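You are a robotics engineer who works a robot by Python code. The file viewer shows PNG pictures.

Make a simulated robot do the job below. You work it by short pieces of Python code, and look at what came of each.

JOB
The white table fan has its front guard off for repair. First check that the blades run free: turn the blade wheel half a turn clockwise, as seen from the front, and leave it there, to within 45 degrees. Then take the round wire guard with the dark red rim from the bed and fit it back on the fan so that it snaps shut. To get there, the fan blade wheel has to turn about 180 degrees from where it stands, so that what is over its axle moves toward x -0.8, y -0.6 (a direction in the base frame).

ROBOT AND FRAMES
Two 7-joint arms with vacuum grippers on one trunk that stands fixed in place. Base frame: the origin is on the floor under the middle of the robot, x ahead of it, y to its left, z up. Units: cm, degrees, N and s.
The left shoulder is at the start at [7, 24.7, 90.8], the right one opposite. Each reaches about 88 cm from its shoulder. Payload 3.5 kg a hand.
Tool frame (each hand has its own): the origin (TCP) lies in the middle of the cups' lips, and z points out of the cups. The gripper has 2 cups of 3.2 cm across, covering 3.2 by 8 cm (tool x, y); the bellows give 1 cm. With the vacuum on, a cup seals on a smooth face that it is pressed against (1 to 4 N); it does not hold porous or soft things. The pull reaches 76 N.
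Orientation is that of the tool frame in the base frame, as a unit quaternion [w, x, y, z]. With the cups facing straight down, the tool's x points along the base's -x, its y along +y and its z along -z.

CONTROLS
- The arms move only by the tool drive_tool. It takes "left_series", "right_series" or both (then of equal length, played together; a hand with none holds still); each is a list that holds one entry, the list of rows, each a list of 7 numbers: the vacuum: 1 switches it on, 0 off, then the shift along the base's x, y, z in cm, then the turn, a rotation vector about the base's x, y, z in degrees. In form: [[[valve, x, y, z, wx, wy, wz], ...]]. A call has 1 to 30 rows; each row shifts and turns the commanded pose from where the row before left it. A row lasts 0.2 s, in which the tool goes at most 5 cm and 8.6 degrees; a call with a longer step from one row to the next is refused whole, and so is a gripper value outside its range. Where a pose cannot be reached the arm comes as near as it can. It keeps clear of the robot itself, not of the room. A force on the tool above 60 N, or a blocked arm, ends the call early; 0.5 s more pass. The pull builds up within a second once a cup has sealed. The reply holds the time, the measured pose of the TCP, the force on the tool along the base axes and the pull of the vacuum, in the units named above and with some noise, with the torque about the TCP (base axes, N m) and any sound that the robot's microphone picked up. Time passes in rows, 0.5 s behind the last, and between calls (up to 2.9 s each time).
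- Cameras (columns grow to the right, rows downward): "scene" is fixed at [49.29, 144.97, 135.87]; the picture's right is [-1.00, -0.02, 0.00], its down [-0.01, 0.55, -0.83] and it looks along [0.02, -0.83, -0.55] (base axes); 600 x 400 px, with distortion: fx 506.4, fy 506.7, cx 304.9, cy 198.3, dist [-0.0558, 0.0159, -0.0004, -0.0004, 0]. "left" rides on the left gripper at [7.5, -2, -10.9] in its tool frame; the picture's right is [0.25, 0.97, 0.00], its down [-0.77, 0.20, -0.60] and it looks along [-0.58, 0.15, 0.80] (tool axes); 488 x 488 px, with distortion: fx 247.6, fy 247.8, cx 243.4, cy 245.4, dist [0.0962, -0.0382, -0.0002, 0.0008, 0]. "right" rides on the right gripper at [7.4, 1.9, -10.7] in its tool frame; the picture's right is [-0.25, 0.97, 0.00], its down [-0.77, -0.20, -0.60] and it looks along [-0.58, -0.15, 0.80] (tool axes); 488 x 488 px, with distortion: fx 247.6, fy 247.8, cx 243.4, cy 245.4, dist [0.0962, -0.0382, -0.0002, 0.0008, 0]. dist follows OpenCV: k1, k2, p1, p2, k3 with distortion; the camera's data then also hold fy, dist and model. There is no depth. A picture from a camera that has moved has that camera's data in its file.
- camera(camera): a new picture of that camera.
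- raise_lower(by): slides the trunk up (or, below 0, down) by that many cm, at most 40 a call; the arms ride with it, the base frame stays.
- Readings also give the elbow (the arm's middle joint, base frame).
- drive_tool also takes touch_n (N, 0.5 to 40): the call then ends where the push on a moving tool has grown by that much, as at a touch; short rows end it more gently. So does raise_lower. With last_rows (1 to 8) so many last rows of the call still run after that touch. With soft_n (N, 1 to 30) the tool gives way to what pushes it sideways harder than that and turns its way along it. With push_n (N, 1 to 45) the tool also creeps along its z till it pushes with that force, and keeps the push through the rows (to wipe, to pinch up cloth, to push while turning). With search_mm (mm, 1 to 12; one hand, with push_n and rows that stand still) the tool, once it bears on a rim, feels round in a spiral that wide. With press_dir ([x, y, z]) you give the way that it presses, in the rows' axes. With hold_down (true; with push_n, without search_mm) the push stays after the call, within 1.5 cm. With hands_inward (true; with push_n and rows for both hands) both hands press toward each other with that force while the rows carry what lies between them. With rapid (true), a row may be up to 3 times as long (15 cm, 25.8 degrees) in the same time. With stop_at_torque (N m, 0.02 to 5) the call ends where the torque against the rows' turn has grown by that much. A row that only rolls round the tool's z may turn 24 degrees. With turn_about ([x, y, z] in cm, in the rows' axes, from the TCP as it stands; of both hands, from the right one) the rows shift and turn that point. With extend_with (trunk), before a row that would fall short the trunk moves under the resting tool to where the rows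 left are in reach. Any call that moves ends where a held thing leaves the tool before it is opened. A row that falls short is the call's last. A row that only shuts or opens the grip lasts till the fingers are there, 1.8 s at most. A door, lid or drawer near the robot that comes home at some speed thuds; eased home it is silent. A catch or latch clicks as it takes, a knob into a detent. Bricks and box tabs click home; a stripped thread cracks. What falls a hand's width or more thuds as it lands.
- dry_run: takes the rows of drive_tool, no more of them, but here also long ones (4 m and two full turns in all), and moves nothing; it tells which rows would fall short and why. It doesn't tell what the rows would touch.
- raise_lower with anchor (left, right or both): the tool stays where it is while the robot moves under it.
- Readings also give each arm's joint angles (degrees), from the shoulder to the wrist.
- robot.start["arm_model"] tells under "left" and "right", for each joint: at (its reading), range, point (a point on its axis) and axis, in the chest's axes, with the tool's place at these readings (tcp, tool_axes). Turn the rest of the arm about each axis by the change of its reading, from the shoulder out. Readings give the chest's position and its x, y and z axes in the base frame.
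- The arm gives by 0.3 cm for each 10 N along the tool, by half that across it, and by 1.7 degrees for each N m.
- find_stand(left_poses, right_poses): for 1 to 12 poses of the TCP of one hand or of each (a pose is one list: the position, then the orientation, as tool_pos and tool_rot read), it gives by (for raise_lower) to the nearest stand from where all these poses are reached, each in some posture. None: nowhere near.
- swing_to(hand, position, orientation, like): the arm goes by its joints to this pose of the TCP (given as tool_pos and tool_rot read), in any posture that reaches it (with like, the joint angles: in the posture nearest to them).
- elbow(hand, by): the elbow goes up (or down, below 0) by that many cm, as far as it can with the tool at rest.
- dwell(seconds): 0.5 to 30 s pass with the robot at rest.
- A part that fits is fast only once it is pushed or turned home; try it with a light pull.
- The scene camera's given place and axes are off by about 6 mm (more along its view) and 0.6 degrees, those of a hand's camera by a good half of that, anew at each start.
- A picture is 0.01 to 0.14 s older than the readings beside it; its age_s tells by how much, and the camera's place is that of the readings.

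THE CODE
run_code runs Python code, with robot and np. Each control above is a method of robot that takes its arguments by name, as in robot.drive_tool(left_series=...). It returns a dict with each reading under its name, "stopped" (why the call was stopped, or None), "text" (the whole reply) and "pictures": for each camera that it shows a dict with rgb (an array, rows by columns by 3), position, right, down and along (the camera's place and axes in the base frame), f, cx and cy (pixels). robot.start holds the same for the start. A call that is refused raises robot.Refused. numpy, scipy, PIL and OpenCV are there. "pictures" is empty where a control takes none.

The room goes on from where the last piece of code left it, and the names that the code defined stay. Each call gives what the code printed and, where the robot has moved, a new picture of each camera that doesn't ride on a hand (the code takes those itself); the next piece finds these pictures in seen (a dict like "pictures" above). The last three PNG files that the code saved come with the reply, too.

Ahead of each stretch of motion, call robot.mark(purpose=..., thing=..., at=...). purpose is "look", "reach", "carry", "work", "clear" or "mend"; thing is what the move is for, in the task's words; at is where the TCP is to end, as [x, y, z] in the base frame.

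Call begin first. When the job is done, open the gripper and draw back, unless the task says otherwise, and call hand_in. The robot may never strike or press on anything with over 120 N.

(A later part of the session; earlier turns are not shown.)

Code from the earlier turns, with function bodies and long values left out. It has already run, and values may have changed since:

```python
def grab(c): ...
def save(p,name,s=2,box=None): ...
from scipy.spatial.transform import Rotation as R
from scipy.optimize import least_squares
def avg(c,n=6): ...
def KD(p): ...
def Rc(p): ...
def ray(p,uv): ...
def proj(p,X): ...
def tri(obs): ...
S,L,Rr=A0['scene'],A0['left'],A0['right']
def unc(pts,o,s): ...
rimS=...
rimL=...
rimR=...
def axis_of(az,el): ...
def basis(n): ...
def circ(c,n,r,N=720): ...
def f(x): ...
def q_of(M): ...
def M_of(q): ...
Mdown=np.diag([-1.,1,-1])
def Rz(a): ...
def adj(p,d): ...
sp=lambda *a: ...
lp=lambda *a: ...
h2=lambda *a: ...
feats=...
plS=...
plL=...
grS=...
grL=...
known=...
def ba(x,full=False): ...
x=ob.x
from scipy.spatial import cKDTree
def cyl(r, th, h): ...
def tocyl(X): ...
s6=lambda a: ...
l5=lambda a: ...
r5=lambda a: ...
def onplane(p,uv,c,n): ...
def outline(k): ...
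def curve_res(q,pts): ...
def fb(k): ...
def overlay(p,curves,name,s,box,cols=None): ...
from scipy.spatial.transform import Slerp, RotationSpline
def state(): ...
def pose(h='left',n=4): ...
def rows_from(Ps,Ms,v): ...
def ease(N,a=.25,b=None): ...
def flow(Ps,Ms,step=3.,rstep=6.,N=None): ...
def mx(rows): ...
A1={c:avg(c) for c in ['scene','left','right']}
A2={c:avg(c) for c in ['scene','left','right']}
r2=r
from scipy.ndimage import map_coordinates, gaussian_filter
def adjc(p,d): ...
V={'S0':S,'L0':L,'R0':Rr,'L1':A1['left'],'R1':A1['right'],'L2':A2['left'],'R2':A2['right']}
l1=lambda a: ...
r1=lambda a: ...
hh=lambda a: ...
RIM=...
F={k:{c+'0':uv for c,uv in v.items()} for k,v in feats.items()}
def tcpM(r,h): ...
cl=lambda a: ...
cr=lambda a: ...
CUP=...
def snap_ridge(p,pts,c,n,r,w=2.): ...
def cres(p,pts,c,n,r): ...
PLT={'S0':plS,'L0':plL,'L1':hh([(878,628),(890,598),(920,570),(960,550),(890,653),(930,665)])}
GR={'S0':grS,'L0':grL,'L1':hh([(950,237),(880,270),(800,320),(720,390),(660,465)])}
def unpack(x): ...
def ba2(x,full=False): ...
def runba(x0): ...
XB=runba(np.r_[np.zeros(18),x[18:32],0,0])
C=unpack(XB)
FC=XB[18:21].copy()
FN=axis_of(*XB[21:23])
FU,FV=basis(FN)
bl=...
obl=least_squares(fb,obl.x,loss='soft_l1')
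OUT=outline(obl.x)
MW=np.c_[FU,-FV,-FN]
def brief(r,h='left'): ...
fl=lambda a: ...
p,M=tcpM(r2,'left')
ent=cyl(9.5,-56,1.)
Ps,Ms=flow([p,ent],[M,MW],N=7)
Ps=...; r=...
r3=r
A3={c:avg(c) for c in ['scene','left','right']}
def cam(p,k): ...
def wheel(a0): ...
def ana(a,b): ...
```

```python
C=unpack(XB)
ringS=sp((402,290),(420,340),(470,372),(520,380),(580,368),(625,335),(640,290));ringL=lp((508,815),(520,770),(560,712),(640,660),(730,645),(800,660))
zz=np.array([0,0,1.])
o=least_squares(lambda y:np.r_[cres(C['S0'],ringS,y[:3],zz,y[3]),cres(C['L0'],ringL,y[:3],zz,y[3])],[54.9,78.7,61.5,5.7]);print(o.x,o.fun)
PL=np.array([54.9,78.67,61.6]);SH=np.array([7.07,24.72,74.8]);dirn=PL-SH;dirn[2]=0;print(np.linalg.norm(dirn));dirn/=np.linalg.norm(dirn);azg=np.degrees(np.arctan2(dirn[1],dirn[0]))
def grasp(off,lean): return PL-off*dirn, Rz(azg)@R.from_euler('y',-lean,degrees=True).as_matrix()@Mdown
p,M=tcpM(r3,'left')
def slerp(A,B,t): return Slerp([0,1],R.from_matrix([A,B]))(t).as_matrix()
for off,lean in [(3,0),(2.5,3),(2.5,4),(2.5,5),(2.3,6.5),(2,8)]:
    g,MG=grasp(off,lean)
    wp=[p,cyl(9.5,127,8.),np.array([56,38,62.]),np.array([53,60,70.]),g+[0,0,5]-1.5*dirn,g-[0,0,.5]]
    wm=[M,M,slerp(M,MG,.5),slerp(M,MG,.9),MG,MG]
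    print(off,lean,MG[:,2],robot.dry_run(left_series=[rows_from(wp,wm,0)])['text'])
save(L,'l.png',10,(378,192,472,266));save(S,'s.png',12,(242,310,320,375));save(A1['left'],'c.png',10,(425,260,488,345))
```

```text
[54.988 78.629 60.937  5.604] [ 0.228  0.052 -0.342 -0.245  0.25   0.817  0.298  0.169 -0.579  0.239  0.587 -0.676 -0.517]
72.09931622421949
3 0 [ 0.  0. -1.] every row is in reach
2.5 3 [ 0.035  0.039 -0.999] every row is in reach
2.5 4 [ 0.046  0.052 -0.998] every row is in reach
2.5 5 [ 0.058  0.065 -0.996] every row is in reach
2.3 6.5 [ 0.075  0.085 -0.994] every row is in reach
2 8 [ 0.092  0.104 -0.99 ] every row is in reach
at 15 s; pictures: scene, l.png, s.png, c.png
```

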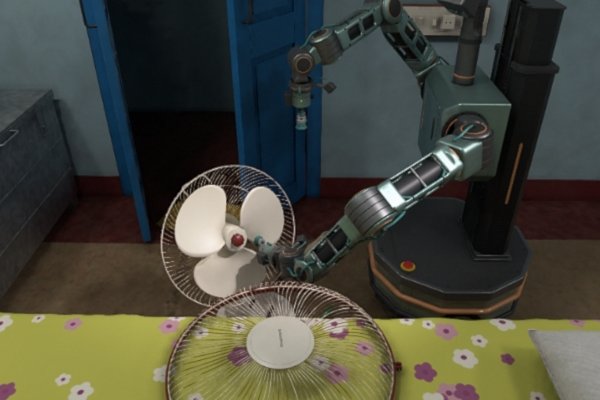

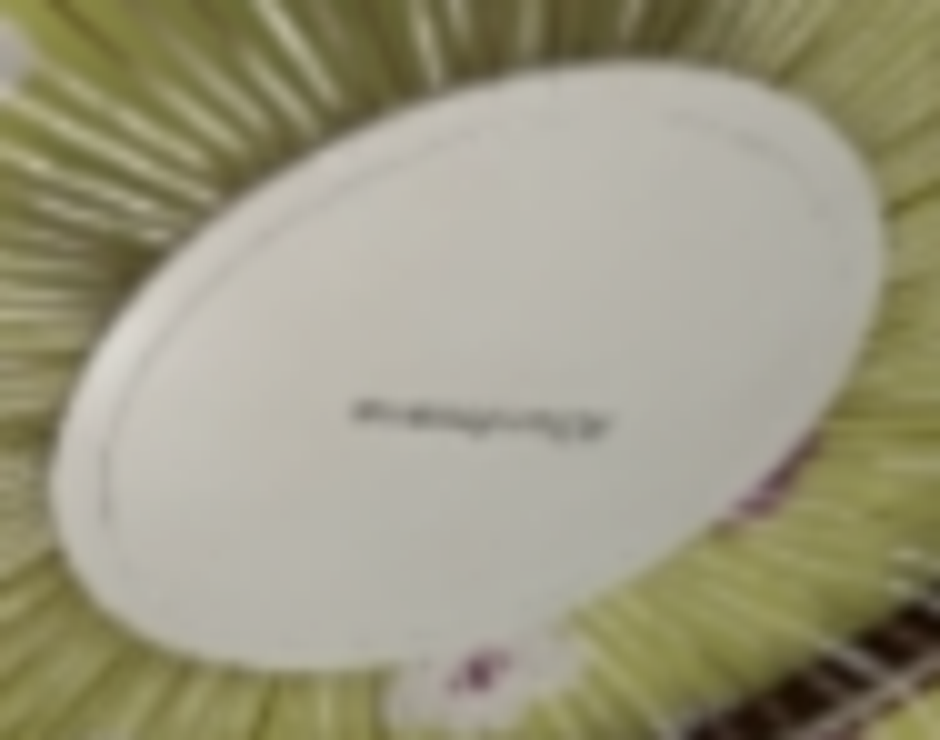

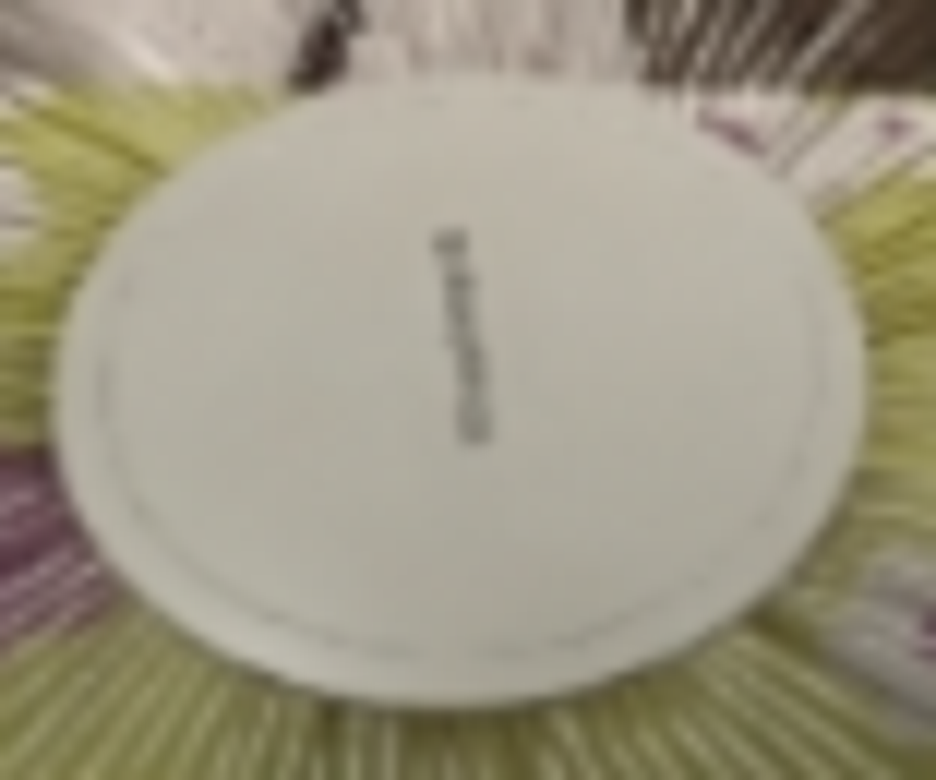

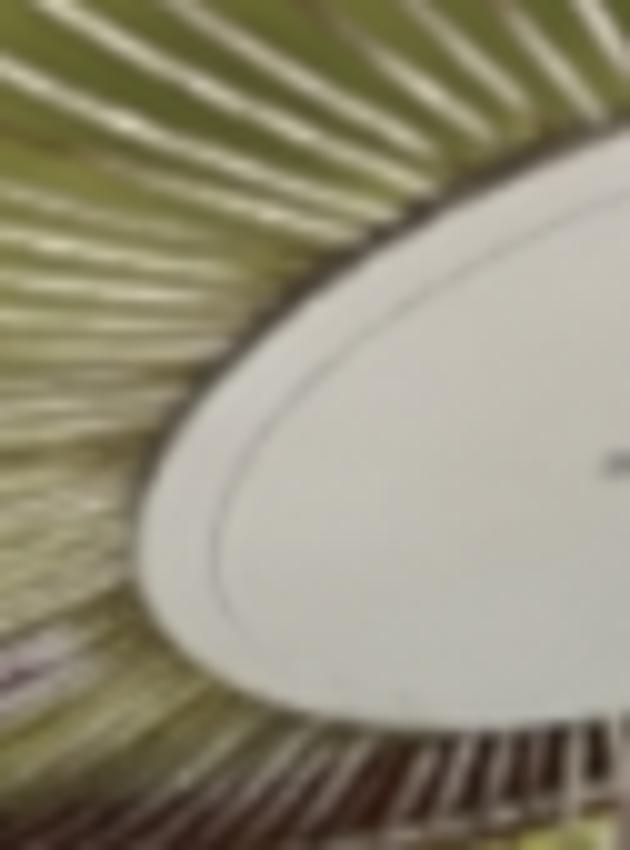

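```python
g,MG=grasp(2.2,5.5)
wp=[p,cyl(9.5,127,8.),np.array([55,39,61.]),np.array([52.5,60,69.5]),g-5*MG[:,2]]
wm=[M,M,slerp(M,MG,.5),slerp(M,MG,.9),MG]
Ps,Ms=flow(wp,wm,step=3.6,rstep=7);rows=rows_from(Ps,Ms,0);print(mx(rows));print(tocyl(Ps[:8]))
print(robot.dry_run(left_series=[rows])['text'])
robot.mark(purpose='reach',thing='round wire guard',at=fl(g))
r=robot.drive_tool(left_series=[rows]);brief(r)
r4=r;A4={c:avg(c) for c in ['scene','left','right']}
overlay(cam(A4['scene'],'S'),wheel(173),'s.png',5,(150,155,310,325))
overlay(cam(A4['left'],'L'),[circ(XB[24:27],zz,6.45,90)]+[circ(g+s*2.4*MG[:,1],zz,1.6,40) for s in(-1,1)],'l.png',2,(0,0,488,488));overlay(cam(A4['right'],'R'),wheel(173),'r.png',4,(230,80,450,350))
```

```text
(27, np.float64(3.9185304344429333), np.float64(6.653432536777125))
[[  9.422 130.375   1.178]
 [  9.451 130.341   1.452]
 [  9.537 130.183   2.281]
 [  9.658 129.757   3.667]
 [  9.733 128.86    5.561]
 [  9.548 127.223   7.773]
 [  8.871 123.18   10.182]
 [  7.857 112.951  12.994]]
every row is in reach
t 20.3 stop None pos [53.1, 76.59, 66.64] cyl [ 16.636 -75.611  59.664] F [0.3, 0.6, -0.2] T [-0.01, -0.03, 0.0] pull 0.1 q [122.2, 43.0, -21.0, 28.6, 10.1, -78.8, -8.4]
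    left joints allow a turn about the tool's z of: [200.0, -200.0]
at 20 s; pictures: scene, s.png, l.png, r.png
```

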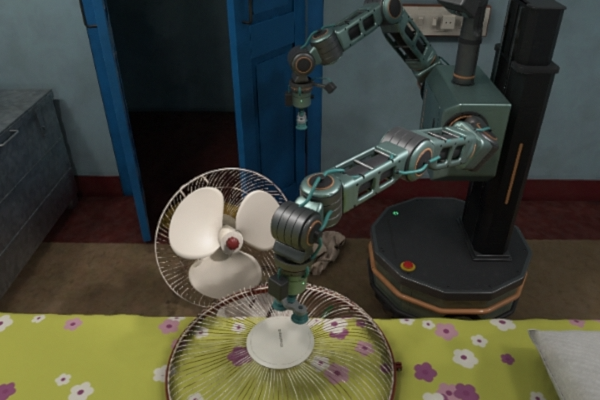

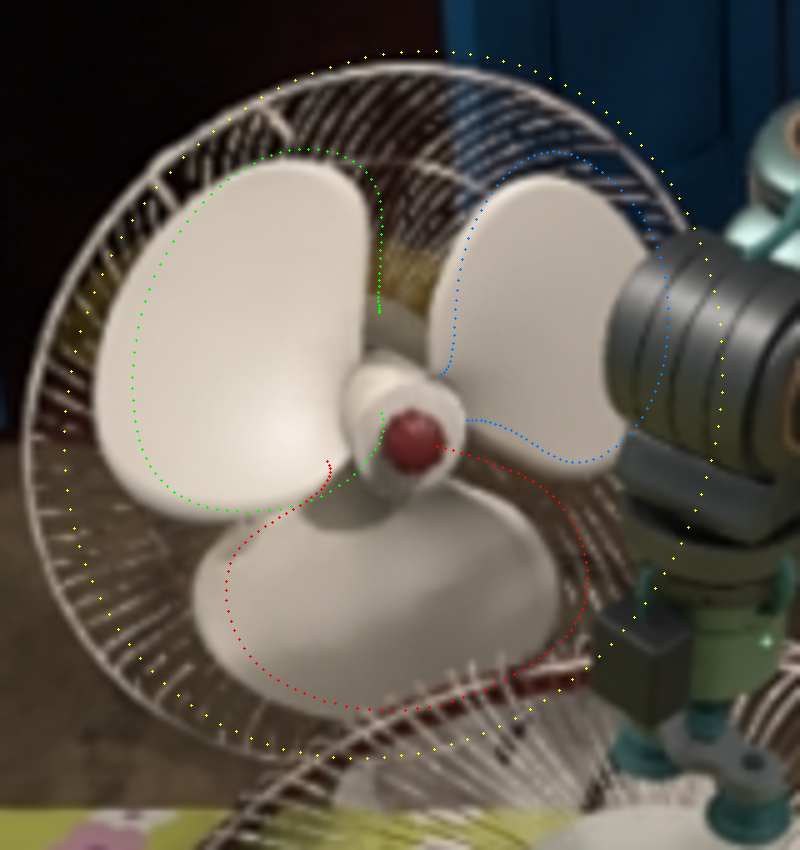

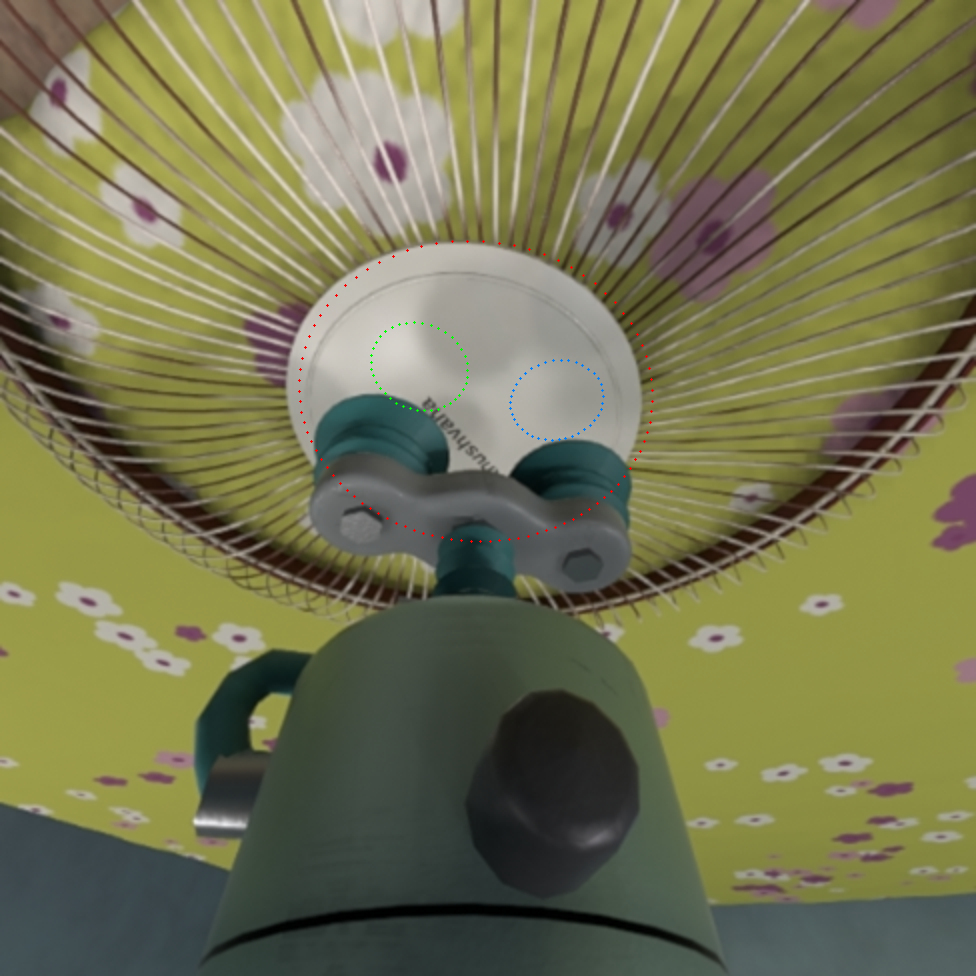

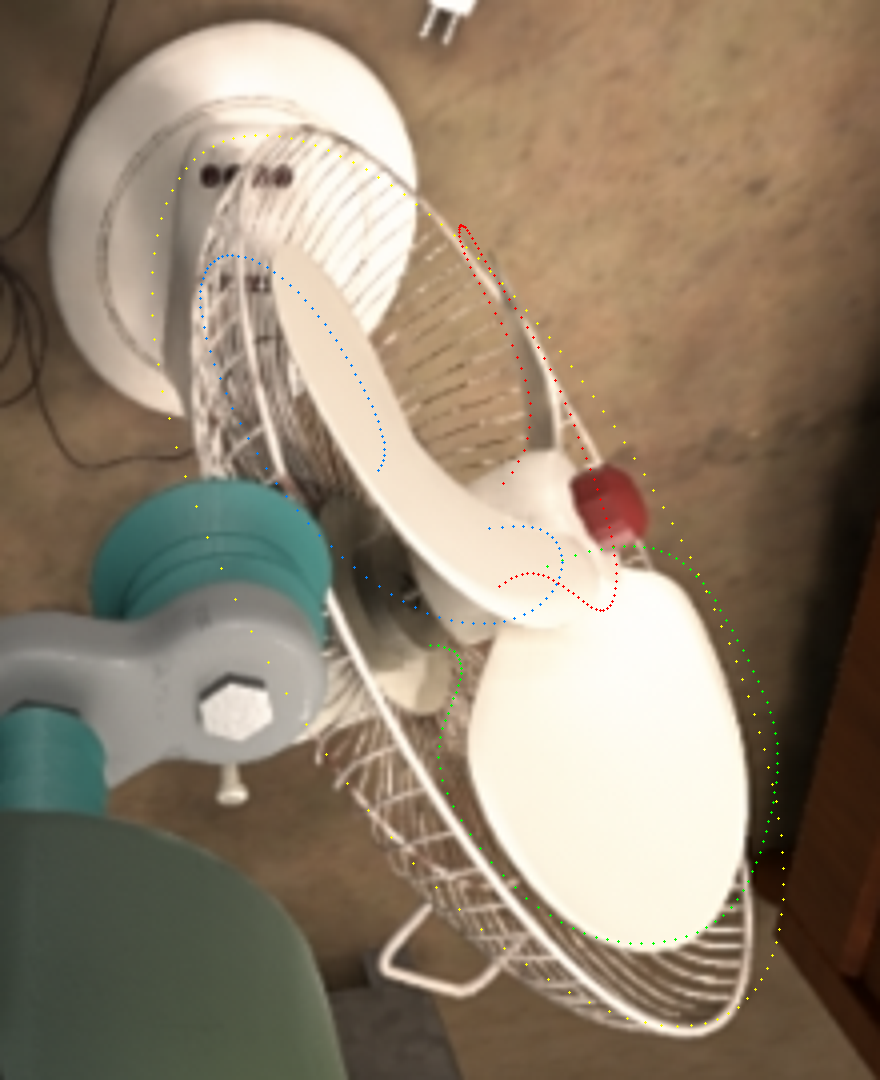

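```python
s5=lambda a:unc(a,(150,155),5);r4c=lambda a:unc(a,(230,80),4)
pS4=s5([(400,65),(500,77),(600,130),(670,205),(300,85),(200,138),(110,230),(50,340),(26,460),(45,580),(110,685),(200,745),(280,763)])
pR4=r4c([(243,200),(247,320),(275,450),(340,612),(400,730),(480,858),(560,958),(630,1017),(690,1032),(735,1005),(750,930),(590,445),(420,200),(350,148),(300,130)])
def fitrim(obs,x0,rad=None):
    f=lambda y:np.concatenate([cres(c,pts,y[:3],axis_of(*y[3:5]),rad or XB[23]) for c,pts in obs])
    o=least_squares(f,x0,loss='soft_l1',f_scale=.5);return o.x,np.sqrt(np.mean(o.fun**2))
V['L4']=A4['left']
PLT['L4']=hh([(287,385),(300,325),(340,279),(400,249),(460,241),(530,254),(590,290),(630,345),(641,400),(632,450),(300,440)])
F['f3']['L4']=hh((714,238));F['f4']['L4']=hh((619,216));F['f5']['L4']=hh((145,210));F['f6']['L4']=hh((60,321))
XB=runba(XB)
FC0=XB[18:21].copy();FN0=axis_of(*XB[21:23])
y4,e=fitrim([(cam(A4['scene'],'S'),pS4),(cam(A4['right'],'R'),pR4)],[74,23.5,42,117,15]);print(y4,e)
n4=axis_of(*y4[3:]);ax=np.cross(FN0,n4);print(np.degrees(np.arcsin(np.linalg.norm(ax))),ax/np.linalg.norm(ax),y4[:3]-FC0,np.linalg.norm(y4[:3]-FC0)/np.linalg.norm(ax))
print(tri([(cam(A4['scene'],'S'),s5((412,440))),(cam(A4['right'],'R'),r4c((611,505)))]),y4[:3]+3.62*n4)
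```

```text
[[-0.443 -1.271  0.888 -0.012 -0.375 -0.332]
 [ 0.237 -0.029  0.715  0.401  0.114 -0.665]
 [ 0.252  0.245 -0.813 -0.184  0.197 -0.259]]
[ 72.85   22.892  42.51  126.398  19.558  21.709]
[55.258 78.572 60.95  -0.007 -0.005  6.427  6.265 21.711 -0.108 -0.016]
{'cap': array([70.745, 25.536, 43.854]), 'f1': array([44.305, 66.478, 52.65 ]), 'f2': array([38.405, 73.382, 52.867]), 'f3': array([44.315, 79.607, 52.838]), 'f4': array([47.559, 77.013, 52.648]), 'f5': array([65.076, 67.982, 52.905]), 'f6': array([73.12 , 69.422, 52.691]), 'txt': array([55.272, 78.626, 61.808]), 'plug': array([57.01 , 33.457,  1.098]), 'sd1': array([46.408, 17.452,  0.444]), 'sd2': array([52.691, 27.001, -0.047]), 'btn': array([63.629, 17.638,  5.334]), 'pink': array([ 89.633, -14.537,   0.021])}
{'pS': 1.07, 'pH': 1.05, 'rimS0': 0.65, 'rimL0': 0.69, 'rimR0': 0.94, 'rimL1': 1.26, 'rimR1': 0.56, 'rimL2': 0.58, 'plS0': 0.42, 'plL0': 1.4, 'plL1': 1.12, 'plL4': 0.52, 'grS0': 1.09, 'grL0': 0.48, 'grL1': 2.43, 'cap': 0.67, 'f1': 0.46, 'f2': 0.01, 'f3': 0.3, 'f4': 0.14, 'f5': 0.68, 'f6': 0.87, 'txt': 0.02, 'plug': 0.28, 'sd1': 0.37, 'sd2': 0.24, 'btn': 0.42, 'pink': 0.3, 'pz': 0.26, 'kn0': 0.21, 'kn1': 0.54, 'cup0': 0.54, 'cup1': 0.3, 'cup2': 0.52, 'cup3': 0.46, 'cu': 0.45}
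[0.126 0.058 0.096 0.168 0.148 0.05  0.058 0.077 0.119 0.005 0.005 0.031 0.102 0.061]
[ 74.265  23.946  42.071 119.242  17.817] 0.7185811628100027
6.998365238168066 [-0.378  0.126 -0.917] [ 1.415  1.054 -0.439] 14.923814361624727
(array([72.478, 26.901, 43.371]), [array([0.5, 0.3]), array([-0.1,  1.1])]) [72.581 26.953 43.178]
at 20 s; pictures: none, as the robot has not moved
```

```python
PL=np.array([55.26,78.6,61.6]);g,_=grasp(2.3,5.5)
p,M=tcpM(r4,'left')
robot.mark(purpose='reach',thing='round wire guard',at=fl(g))
tgt=g-[0,0,1.1]
s=np.r_[0,np.cumsum([.5]*8+[.3]*3+[.2]*6)];s/=s[-1]
Ps=p+s[:,None]*(tgt-p)
r=robot.drive_tool(left_series=[rows_from(Ps,[M]*len(Ps),1)],touch_n=4);brief(r)
r5=r;A5={c:avg(c) for c in ['scene','left','right']}
save(A5['left'],'l.png');save(ana(A4['right'],A5['right']),'r.png',3,(230,80,450,350))
```

```text
t 23.2 stop stopped in row 12 (left hand): the force on the tool changed by as much as was asked; the commanded pose now lies on the row's line, as far along as the tool got pos [53.56, 76.71, 61.96] cyl [ 16.557 -90.743  57.926] F [-0.2, -1.6, -0.9] T [-0.13, 0.38, -0.03] pull 75.7 q [116.9, 44.5, -17.3, 28.3, 8.9, -75.5, -7.2]
    left joints allow a turn about the tool's z of: [200.0, -200.0]
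    stopped in row 12 (left hand): the force on the tool changed by as much as was asked; the commanded pose now lies on the row's line, as far along as the tool got
at 23 s; pictures: scene, l.png, r.png
```

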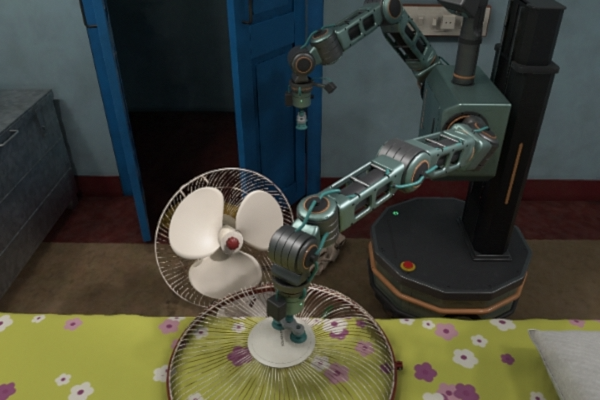

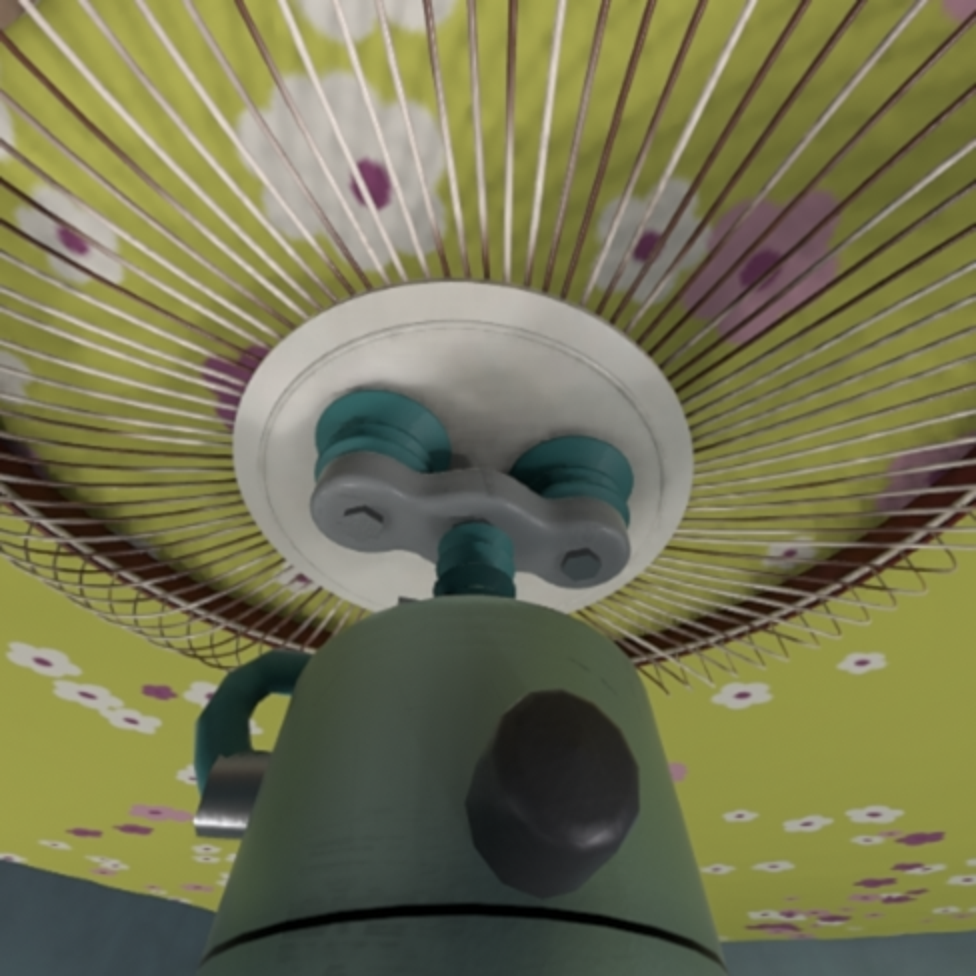

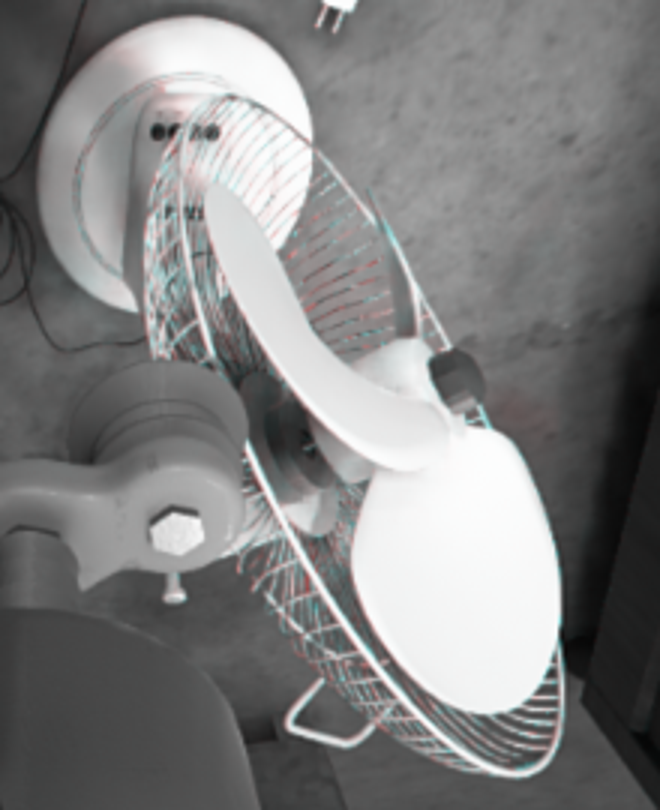

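```python
def refit(Ax,y,ptsS,ptsR,w=1.8):
    obs=[]
    for k,c,pts in [('S','scene',ptsS),('R','right',ptsR)]:
        cc=cam(Ax[c],k);obs.append((cc,snap_ridge(cc,pts,y[:3],axis_of(*y[3:5]),XB[23],w)))
    return fitrim(obs,y)
for nm,Ax in [('A4',A4),('A5',A5)]: y5,e=refit(Ax,y4,pS4,pR4);print(nm,y5,e)
for nm,Ax in [('A1',A1),('A2',A2),('A3',A3)]: print(nm,refit(Ax,XB[18:23],np.delete(rimS,[6,7,8],0),RIM['R1'],2.5))
FC=y5[:3].copy();FN=axis_of(*y5[3:]);FU,FV=basis(FN)
hs=[tri([(cam(A4['scene'],'S'),s5(a)),(cam(A4['right'],'R'),r4c(b))]) for a,b in [((262,103),(385,970)),((152,168),(467,991))]]
print([(tocyl(h[0]),h[1]) for h in hs]);thH=tocyl((hs[0][0]+hs[1][0])/2)[1];print('handle',thH)
clip=onplane(cam(S,'S'),sp(993,385),np.array([0,0,53.9]),zz);gup=PL-clip;gup[2]=0;print(clip,np.linalg.norm(gup));gup/=np.linalg.norm(gup);print(gup)
G0=np.array([55.26,78.6,52.8]);MG0=np.c_[gup,np.cross(zz,gup),zz]
p,M=tcpM(r5,'left');gl=M.T@(G0-p);Ml=M.T@MG0;print(gl)
def fanM():
    up=np.sin(np.radians(thH))*FU+np.cos(np.radians(thH))*FV;return np.c_[up,np.cross(FN,up),FN]
def tool_for(Gp,GM):
    M=GM@Ml.T;return Gp-M@gl,M
MF=fanM();print(np.degrees(R.from_matrix(MF@MG0.T).magnitude()))
gw=[G0,G0+[-1.2,-1.8,5],np.array([58,56,66.]),FC+18*FN+[0,0,3],FC+6*FN]
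gm=[MG0,MG0,slerp(MG0,MF,.42),slerp(MG0,MF,.88),MF]
Gs,GMs=flow(gw,gm,step=2.6,rstep=5)
TP=[tool_for(a,b) for a,b in zip(Gs,GMs)];Ps=np.array([t[0] for t in TP]);Ms=np.array([t[1] for t in TP])
fanpts=np.vstack(wheel(173)+[FC+5.2*FN]);ft=cKDTree(fanpts)
for a,b,t in list(zip(Gs,GMs,Ps))[::2]:
    X=np.vstack([circ(a+h*b[:,2],b[:,2],rr,90) for rr,h in[(22.5,0),(22.5,2),(20,6),(14,8.5)]]+[a-24.5*b[:,0]])
    bed=np.hypot(np.maximum(58-X[:,1],0),np.maximum(X[:,2]-52.8,0)).min()
    print(t,'bed %.1f fan %.1f righthand %.1f'%(bed,ft.query(X)[0].min(),np.linalg.norm(X-[52.6,8.7,72.4],axis=1).min()))
rows=rows_from(Ps,Ms,1);print(mx(rows));print(robot.dry_run(left_series=[rows_from(Ps[::2],Ms[::2],1)])['text'])
```

```text
A4 [ 74.229  23.904  42.105 119.215  17.832] 0.5163189346950992
A5 [ 74.225  23.896  42.092 119.181  17.811] 0.4724726880893679
A1 (array([ 72.888,  22.913,  42.488, 126.443,  19.572]), np.float64(0.13452052272057105))
A2 (array([ 72.858,  22.886,  42.507, 126.434,  19.528]), np.float64(0.24353164819130738))
A3 (array([ 73.055,  23.081,  42.48 , 125.361,  19.532]), np.float64(0.46469527187808435))
[(array([19.513, -5.027, -8.264]), [array([-0.1, -0.2]), array([ 0. , -0.4])]), (array([ 19.246, -27.595,  -8.669]), [array([0.1, 0.2]), array([-0. ,  0.3])])]
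handle -16.232160141277017
[32.183 78.73  53.9  ] 23.077701927984194
[ 1.    -0.006  0.   ]
[-1.747 -0.031  9.344]
83.07758446333855
[53.56 76.71 61.96] bed 0.0 fan 31.9 righthand 50.6
[53.377 76.571 62.588] bed 0.6 fan 32.0 righthand 50.3
[52.837 76.061 64.473] bed 2.5 fan 32.3 righthand 49.2
[52.36  74.908 66.963] bed 5.0 fan 32.5 righthand 47.3
[52.301 72.499 69.298] bed 6.6 fan 31.7 righthand 44.1
[52.166 68.565 71.714] bed 6.6 fan 30.4 righthand 39.0
[52.144 64.21  73.3  ] bed 5.2 fan 28.8 righthand 33.5
[52.39  60.094 73.813] bed 3.0 fan 27.8 righthand 28.7
[52.932 56.778 73.058] bed 0.4 fan 26.6 righthand 25.2
[53.829 54.025 69.953] bed 0.0 fan 24.9 righthand 22.6
[55.117 51.47  65.161] bed 0.0 fan 22.6 righthand 20.5
[56.752 48.841 59.791] bed 0.0 fan 19.7 righthand 19.1
[58.625 45.9   54.982] bed 0.1 fan 16.3 righthand 18.1
[60.65  42.542 51.399] bed 4.6 fan 13.0 righthand 17.2
[62.497 39.612 48.754] bed 8.3 fan 10.1 righthand 16.8
[63.886 37.444 47.004] bed 10.9 fan 7.9 righthand 16.9
[64.736 36.116 46.012] bed 12.5 fan 6.6 righthand 17.1
[65.021 35.669 45.691] bed 13.0 fan 6.1 righthand 17.2
(34, np.float64(3.1214777317056335), np.float64(5.255166664470197))
every row is in reach
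at 23 s; pictures: scene
```

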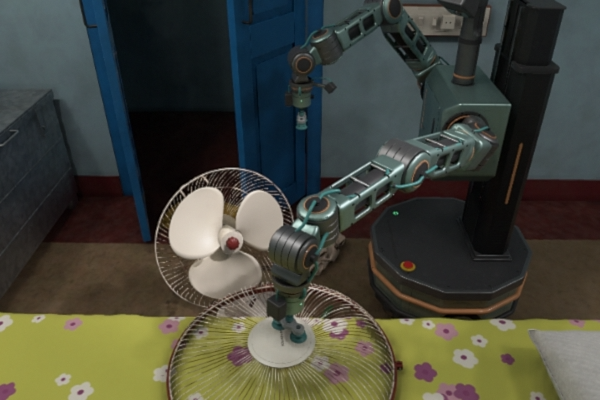

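```python
gw=[G0,G0+[-1.2,-1.8,5],np.array([57.5,53,65.5]),np.array([65,37.5,56.]),FC+6*FN]
gm=[MG0,MG0,slerp(MG0,MF,.25),slerp(MG0,MF,.72),MF]
Gs,GMs=flow(gw,gm,step=2.8,rstep=5.5,N=30)
TP=[tool_for(a,b) for a,b in zip(Gs,GMs)];Ps=np.array([t[0] for t in TP]);Ms=np.array([t[1] for t in TP])
for a,b,t in list(zip(Gs,GMs,Ps))[::2]:
    X=np.vstack([circ(a+h*b[:,2],b[:,2],rr,90) for rr,h in[(22.5,0),(22.5,2),(20,6),(14,8.5)]]+[a-24.5*b[:,0]])
    bed=np.hypot(np.maximum(58-X[:,1],0),np.maximum(X[:,2]-52.8,0)).min()
    print(t,'bed %.1f fan %.1f righthand %.1f'%(bed,ft.query(X)[0].min(),np.linalg.norm(X-[52.6,8.7,72.4],axis=1).min()))
rows=rows_from(Ps,Ms,1);print(mx(rows));print(robot.dry_run(left_series=[rows])['text'])
print('bed edge',tri([(cam(L,'L'),hh((601,212+0))),(cam(A1['left'],'L'),hh((619,342)))]),onplane(cam(S,'S'),np.array([100,315.]),np.array([0,0,52.]),zz))
```

```text
[53.56 76.71 61.96] bed 0.0 fan 31.9 righthand 50.6
[53.328 76.523 62.787] bed 0.8 fan 32.0 righthand 50.1
[52.659 75.814 65.232] bed 3.3 fan 32.4 righthand 48.7
[52.365 74.073 67.799] bed 5.8 fan 32.1 righthand 46.3
[52.443 70.078 70.352] bed 7.6 fan 30.4 righthand 41.5
[52.638 64.512 72.508] bed 8.1 fan 27.1 righthand 35.1
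[52.954 58.668 73.826] bed 7.5 fan 23.9 righthand 28.6
[53.396 53.608 74.094] bed 5.7 fan 21.2 righthand 22.9
[54.183 49.697 72.307] bed 1.5 fan 18.7 righthand 18.6
[55.619 46.374 68.124] bed 0.0 fan 16.8 righthand 15.3
[57.591 43.419 62.937] bed 0.0 fan 15.0 righthand 13.4
[59.738 40.69  57.985] bed 4.1 fan 12.7 righthand 12.9
[61.942 38.334 52.867] bed 8.2 fan 9.9 righthand 13.9
[63.625 36.795 48.941] bed 11.0 fan 7.7 righthand 15.5
[64.668 35.941 46.51 ] bed 12.5 fan 6.4 righthand 16.7
[65.021 35.669 45.691] bed 13.0 fan 6.1 righthand 17.2
(30, np.float64(3.188075347712931), np.float64(6.622769318262734))
every row is in reach
bed edge (array([41.532, 47.119, 69.239]), [array([-10.6,   3.5]), array([20.7, -5. ])]) [97.06  64.222 52.   ]
at 23 s; pictures: scene
```

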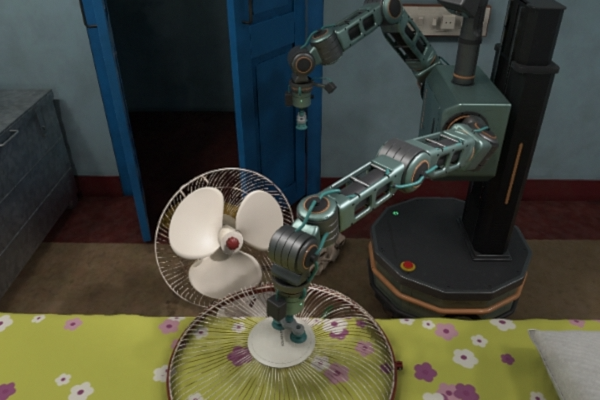

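```python
for c,k,pts in [(L,'L',[(683,0),(530,450),(800,10),(700,215)]),(A1['left'],'L',[(722,0),(548,450),(940,20),(770,290)]),(Rr,'R',[(910,0),(815,530),(968,620),(920,670)])]:
    cc=cam(c,k);d=ray(cc,hh(pts));print(cc['position'][1:],d[:,1]/-d[:,2],[np.round(cc['position'][1]+d[i,1]/-d[i,2]*(cc['position'][2]-z),1) for i,z in[(0,0),(1,0),(2,45),(3,45)]])
gw=[G0,G0+[-1.2,-1.8,5],np.array([58,50,66.5]),np.array([65.5,35.5,59.]),FC+6*FN]
gm=[MG0,MG0,slerp(MG0,MF,.27),slerp(MG0,MF,.74),MF]
Gs,GMs=flow(gw,gm,step=2.8,rstep=5.5,N=30)
TP=[tool_for(a,b) for a,b in zip(Gs,GMs)];Ps=np.array([t[0] for t in TP]);Ms=np.array([t[1] for t in TP])
for a,b,t in list(zip(Gs,GMs,Ps))[12:]:
    X=np.vstack([circ(a+h*b[:,2],b[:,2],rr,90) for rr,h in[(22.5,0),(22.5,2),(20,6),(14,8.5)]]+[a-24.5*b[:,0]])
    bed=np.hypot(np.maximum(60-X[:,1],0),np.maximum(X[:,2]-52.8,0)).min()
    print(t,'bed %.1f fan %.1f righthand %.1f'%(bed,ft.query(X)[0].min(),np.linalg.norm(X-[52.6,8.7,72.4],axis=1).min()))
rows=rows_from(Ps,Ms,1);print(mx(rows));print(robot.dry_run(left_series=[rows])['text'])
```

```text
[41.152 98.752] [0.247 0.259 0.412 0.403] [np.float64(65.5), np.float64(66.7), np.float64(63.3), np.float64(62.8)]
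[41.323 82.692] [0.299 0.301 0.612 0.593] [np.float64(66.1), np.float64(66.2), np.float64(64.4), np.float64(63.7)]
[ 8.568 99.916] [0.598 0.591 1.042 0.965] [np.float64(68.3), np.float64(67.6), np.float64(65.8), np.float64(61.6)]
[53.107 57.134 74.607] bed 8.2 fan 23.3 righthand 27.0
[53.349 54.209 74.97 ] bed 7.5 fan 21.7 righthand 23.7
[53.623 51.616 75.048] bed 6.6 fan 20.1 righthand 20.8
[53.949 49.436 74.759] bed 5.2 fan 19.0 righthand 18.4
[54.442 47.473 73.81 ] bed 2.9 fan 18.2 righthand 16.2
[55.127 45.69  72.258] bed 0.2 fan 17.8 righthand 14.4
[55.998 44.075 70.233] bed 0.0 fan 17.6 righthand 12.8
[57.019 42.617 67.902] bed 1.4 fan 17.2 righthand 11.6
[58.117 41.312 65.463] bed 3.9 fan 16.6 righthand 10.9
[59.19  40.17  63.104] bed 6.0 fan 15.7 righthand 10.5
[60.262 39.107 60.466] bed 8.0 fan 14.2 righthand 10.6
[61.361 38.11  57.431] bed 10.0 fan 12.3 righthand 11.2
[62.329 37.32  54.54 ] bed 11.5 fan 10.6 righthand 12.2
[63.153 36.722 51.942] bed 12.7 fan 8.9 righthand 13.4
[63.828 36.289 49.737] bed 13.6 fan 7.4 righthand 14.6
[64.351 35.993 47.983] bed 14.3 fan 6.6 righthand 15.7
[64.724 35.805 46.714] bed 14.7 fan 6.3 righthand 16.5
[64.946 35.702 45.947] bed 14.9 fan 6.2 righthand 17.0
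[65.021 35.669 45.691] bed 15.0 fan 6.1 righthand 17.2
(30, np.float64(3.3786793682414356), np.float64(7.169756270283341))
every row is in reach
at 23 s; pictures: scene
```

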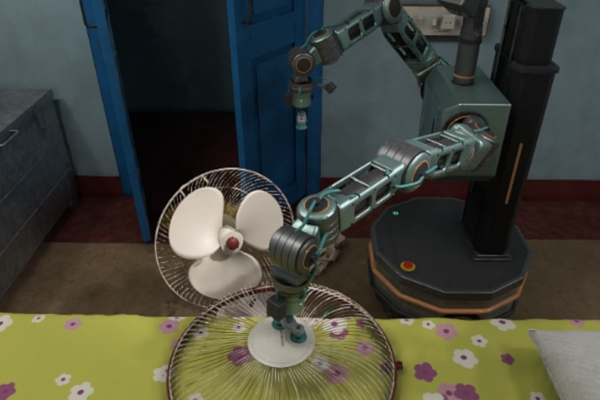

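```python
gw=[G0,G0+[-1.2,-1.8,5],np.array([59,48.5,68.5]),np.array([66.5,34.5,60.]),FC+6*FN]
gm=[MG0,MG0,slerp(MG0,MF,.27),slerp(MG0,MF,.74),MF]
Gs,GMs=flow(gw,gm,step=2.8,rstep=5.5,N=30)
TP=[tool_for(a,b) for a,b in zip(Gs,GMs)];Ps=np.array([t[0] for t in TP]);Ms=np.array([t[1] for t in TP])
cl_=[]
for a,b,t in list(zip(Gs,GMs,Ps))[8:]:
    X=np.vstack([circ(a+h*b[:,2],b[:,2],rr,90) for rr,h in[(22.5,0),(22.5,2),(20,6),(14,8.5)]]+[a-24.5*b[:,0]])
    cl_.append([np.hypot(np.maximum(62.5-X[:,1],0),np.maximum(X[:,2]-52.8,0)).min(),ft.query(X)[0].min(),np.linalg.norm(X-[52.6,8.7,72.4],axis=1).min()])
cl_=np.min(cl_,0);rows=rows_from(Ps,Ms,1);dr=robot.dry_run(left_series=[rows])['text'];print(cl_,mx(rows),dr)
if cl_[0]>4 and cl_[1]>5 and cl_[2]>8 and 'every row' in dr:
    robot.mark(purpose='carry',thing='round wire guard',at=fl(tool_for(FC,MF)[0]))
    r=robot.drive_tool(left_series=[rows]);brief(r)
    r6=r;A6={c:avg(c) for c in ['scene','left','right']}
    save(A6['scene'],'s.png',5.5,(135,150,315,330));save(A6['left'],'l.png');save(A6['right'],'r.png',4,(240,80,488,350))
```

```text
[3.18  6.053 9.673] (30, np.float64(3.504668762518335), np.float64(7.461350066365856)) every row is in reach
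at 23 s; pictures: scene
```

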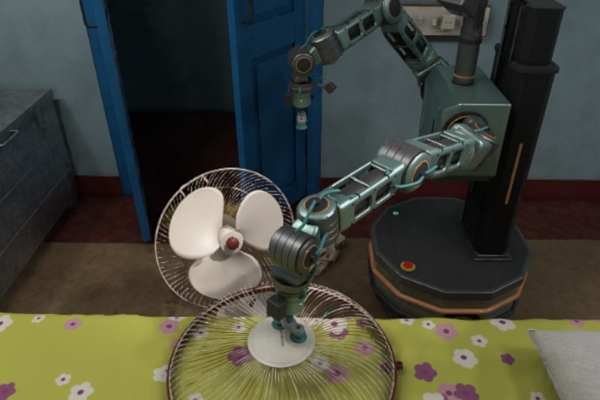

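```python
gw=[G0,G0+[-1.2,-1.8,5],np.array([60,44.5,67.]),np.array([67,33,58.]),FC+6*FN]
gm=[MG0,MG0,slerp(MG0,MF,.3),slerp(MG0,MF,.72),MF]
Gs,GMs=flow(gw,gm,step=2.8,rstep=5.5,N=30)
TP=[tool_for(a,b) for a,b in zip(Gs,GMs)];Ps=np.array([t[0] for t in TP]);Ms=np.array([t[1] for t in TP])
cl_=[]
for a,b,t in list(zip(Gs,GMs,Ps))[8:]:
    X=np.vstack([circ(a+h*b[:,2],b[:,2],rr,90) for rr,h in[(22.5,0),(22.5,2),(20,6),(14,8.5)]]+[a-24.5*b[:,0]])
    cl_.append([np.hypot(np.maximum(62.5-X[:,1],0),np.maximum(X[:,2]-52.8,0)).min(),ft.query(X)[0].min(),np.linalg.norm(X-[52.6,8.7,72.4],axis=1).min()])
cl_=np.min(cl_,0);rows=rows_from(Ps,Ms,1);dr=robot.dry_run(left_series=[rows])['text'];print(cl_,mx(rows),dr)
if cl_[0]>4 and cl_[1]>5 and cl_[2]>8 and 'every row' in dr:
    robot.mark(purpose='carry',thing='round wire guard',at=fl(tool_for(FC,MF)[0]))
    r=robot.drive_tool(left_series=[rows]);brief(r)
    r6=r;A6={c:avg(c) for c in ['scene','left','right']}
    save(A6['scene'],'s.png',5.5,(135,150,315,330));save(A6['left'],'l.png');save(A6['right'],'r.png',4,(240,80,488,350))
```

```text
[3.788 6.053 8.985] (30, np.float64(3.4457287307564317), np.float64(7.253199872479731)) every row is in reach
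at 23 s; pictures: scene
```

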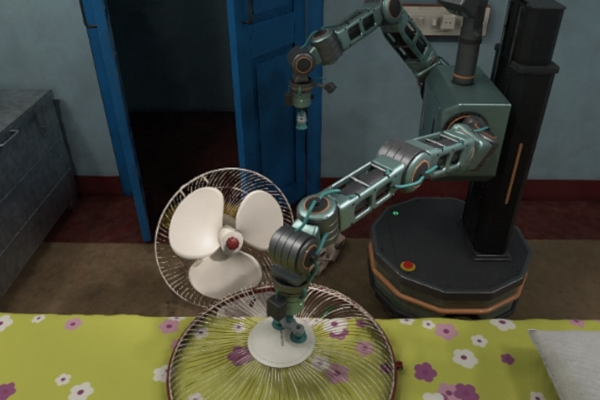

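```python
import itertools
def plan(y2,z2,f2,z3,f3):
    gw=[G0,G0+[-1.2,-1.8,5],np.array([59.5,y2,z2]),np.array([67,34,z3]),FC+6*FN]
    gm=[MG0,MG0,slerp(MG0,MF,f2),slerp(MG0,MF,f3),MF]
    Gs,GMs=flow(gw,gm,step=2.8,rstep=5.5,N=30)
    TP=[tool_for(a,b) for a,b in zip(Gs,GMs)];Ps=np.array([t[0] for t in TP]);Ms=np.array([t[1] for t in TP]);c=[]
    for a,b in list(zip(Gs,GMs))[8:]:
        X=np.vstack([circ(a+h*b[:,2],b[:,2],rr,90) for rr,h in[(22.5,0),(22.5,2),(20,6),(14,8.5)]]+[a-24.5*b[:,0]])
        c.append([np.hypot(np.maximum(62.5-X[:,1],0),np.maximum(X[:,2]-52.8,0)).min(),ft.query(X)[0].min(),np.linalg.norm(X-[52.6,8.7,72.4],axis=1).min()])
    return np.min(c,0),rows_from(Ps,Ms,1)
res=[(plan(*a),a) for a in itertools.product([47,50],[65,67],[.15,.22],[58,60],[.6,.68])]
res=[t for t in res if t[0][0][1]>5.5 and t[0][0][2]>8 and mx(t[0][1])[2]<8.2]
(cl_,rows),a=max(res,key=lambda t:t[0][0][0]);dr=robot.dry_run(left_series=[rows])['text'];print(a,cl_,mx(rows),dr)
if cl_[0]>4 and 'every row' in dr:
    robot.mark(purpose='carry',thing='round wire guard',at=fl(tool_for(FC,MF)[0]))
    r=robot.drive_tool(left_series=[rows]);brief(r)
    r6=r;A6={c:avg(c) for c in ['scene','left','right']}
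    save(A6['scene'],'s.png',5.5,(135,150,315,330));save(A6['left'],'l.png');save(A6['right'],'r.png',4,(240,80,488,350))
```

```text
(47, 67, 0.15, 60, 0.6) [4.457 6.053 9.126] (30, np.float64(3.6427867729904486), np.float64(7.694507922689078)) every row is in reach
t 30.4 stop None pos [65.1, 35.68, 45.83] cyl [  2.416 113.145  15.175] F [0.2, 0.9, -4.5] T [0.14, 0.16, -0.07] pull 75.5 q [86.9, 51.2, 34.7, 65.8, -49.2, -33.0, -14.0]
    left joints allow a turn about the tool's z of: [180.0, -250.0]
at 30 s; pictures: scene, s.png, l.png, r.png
```

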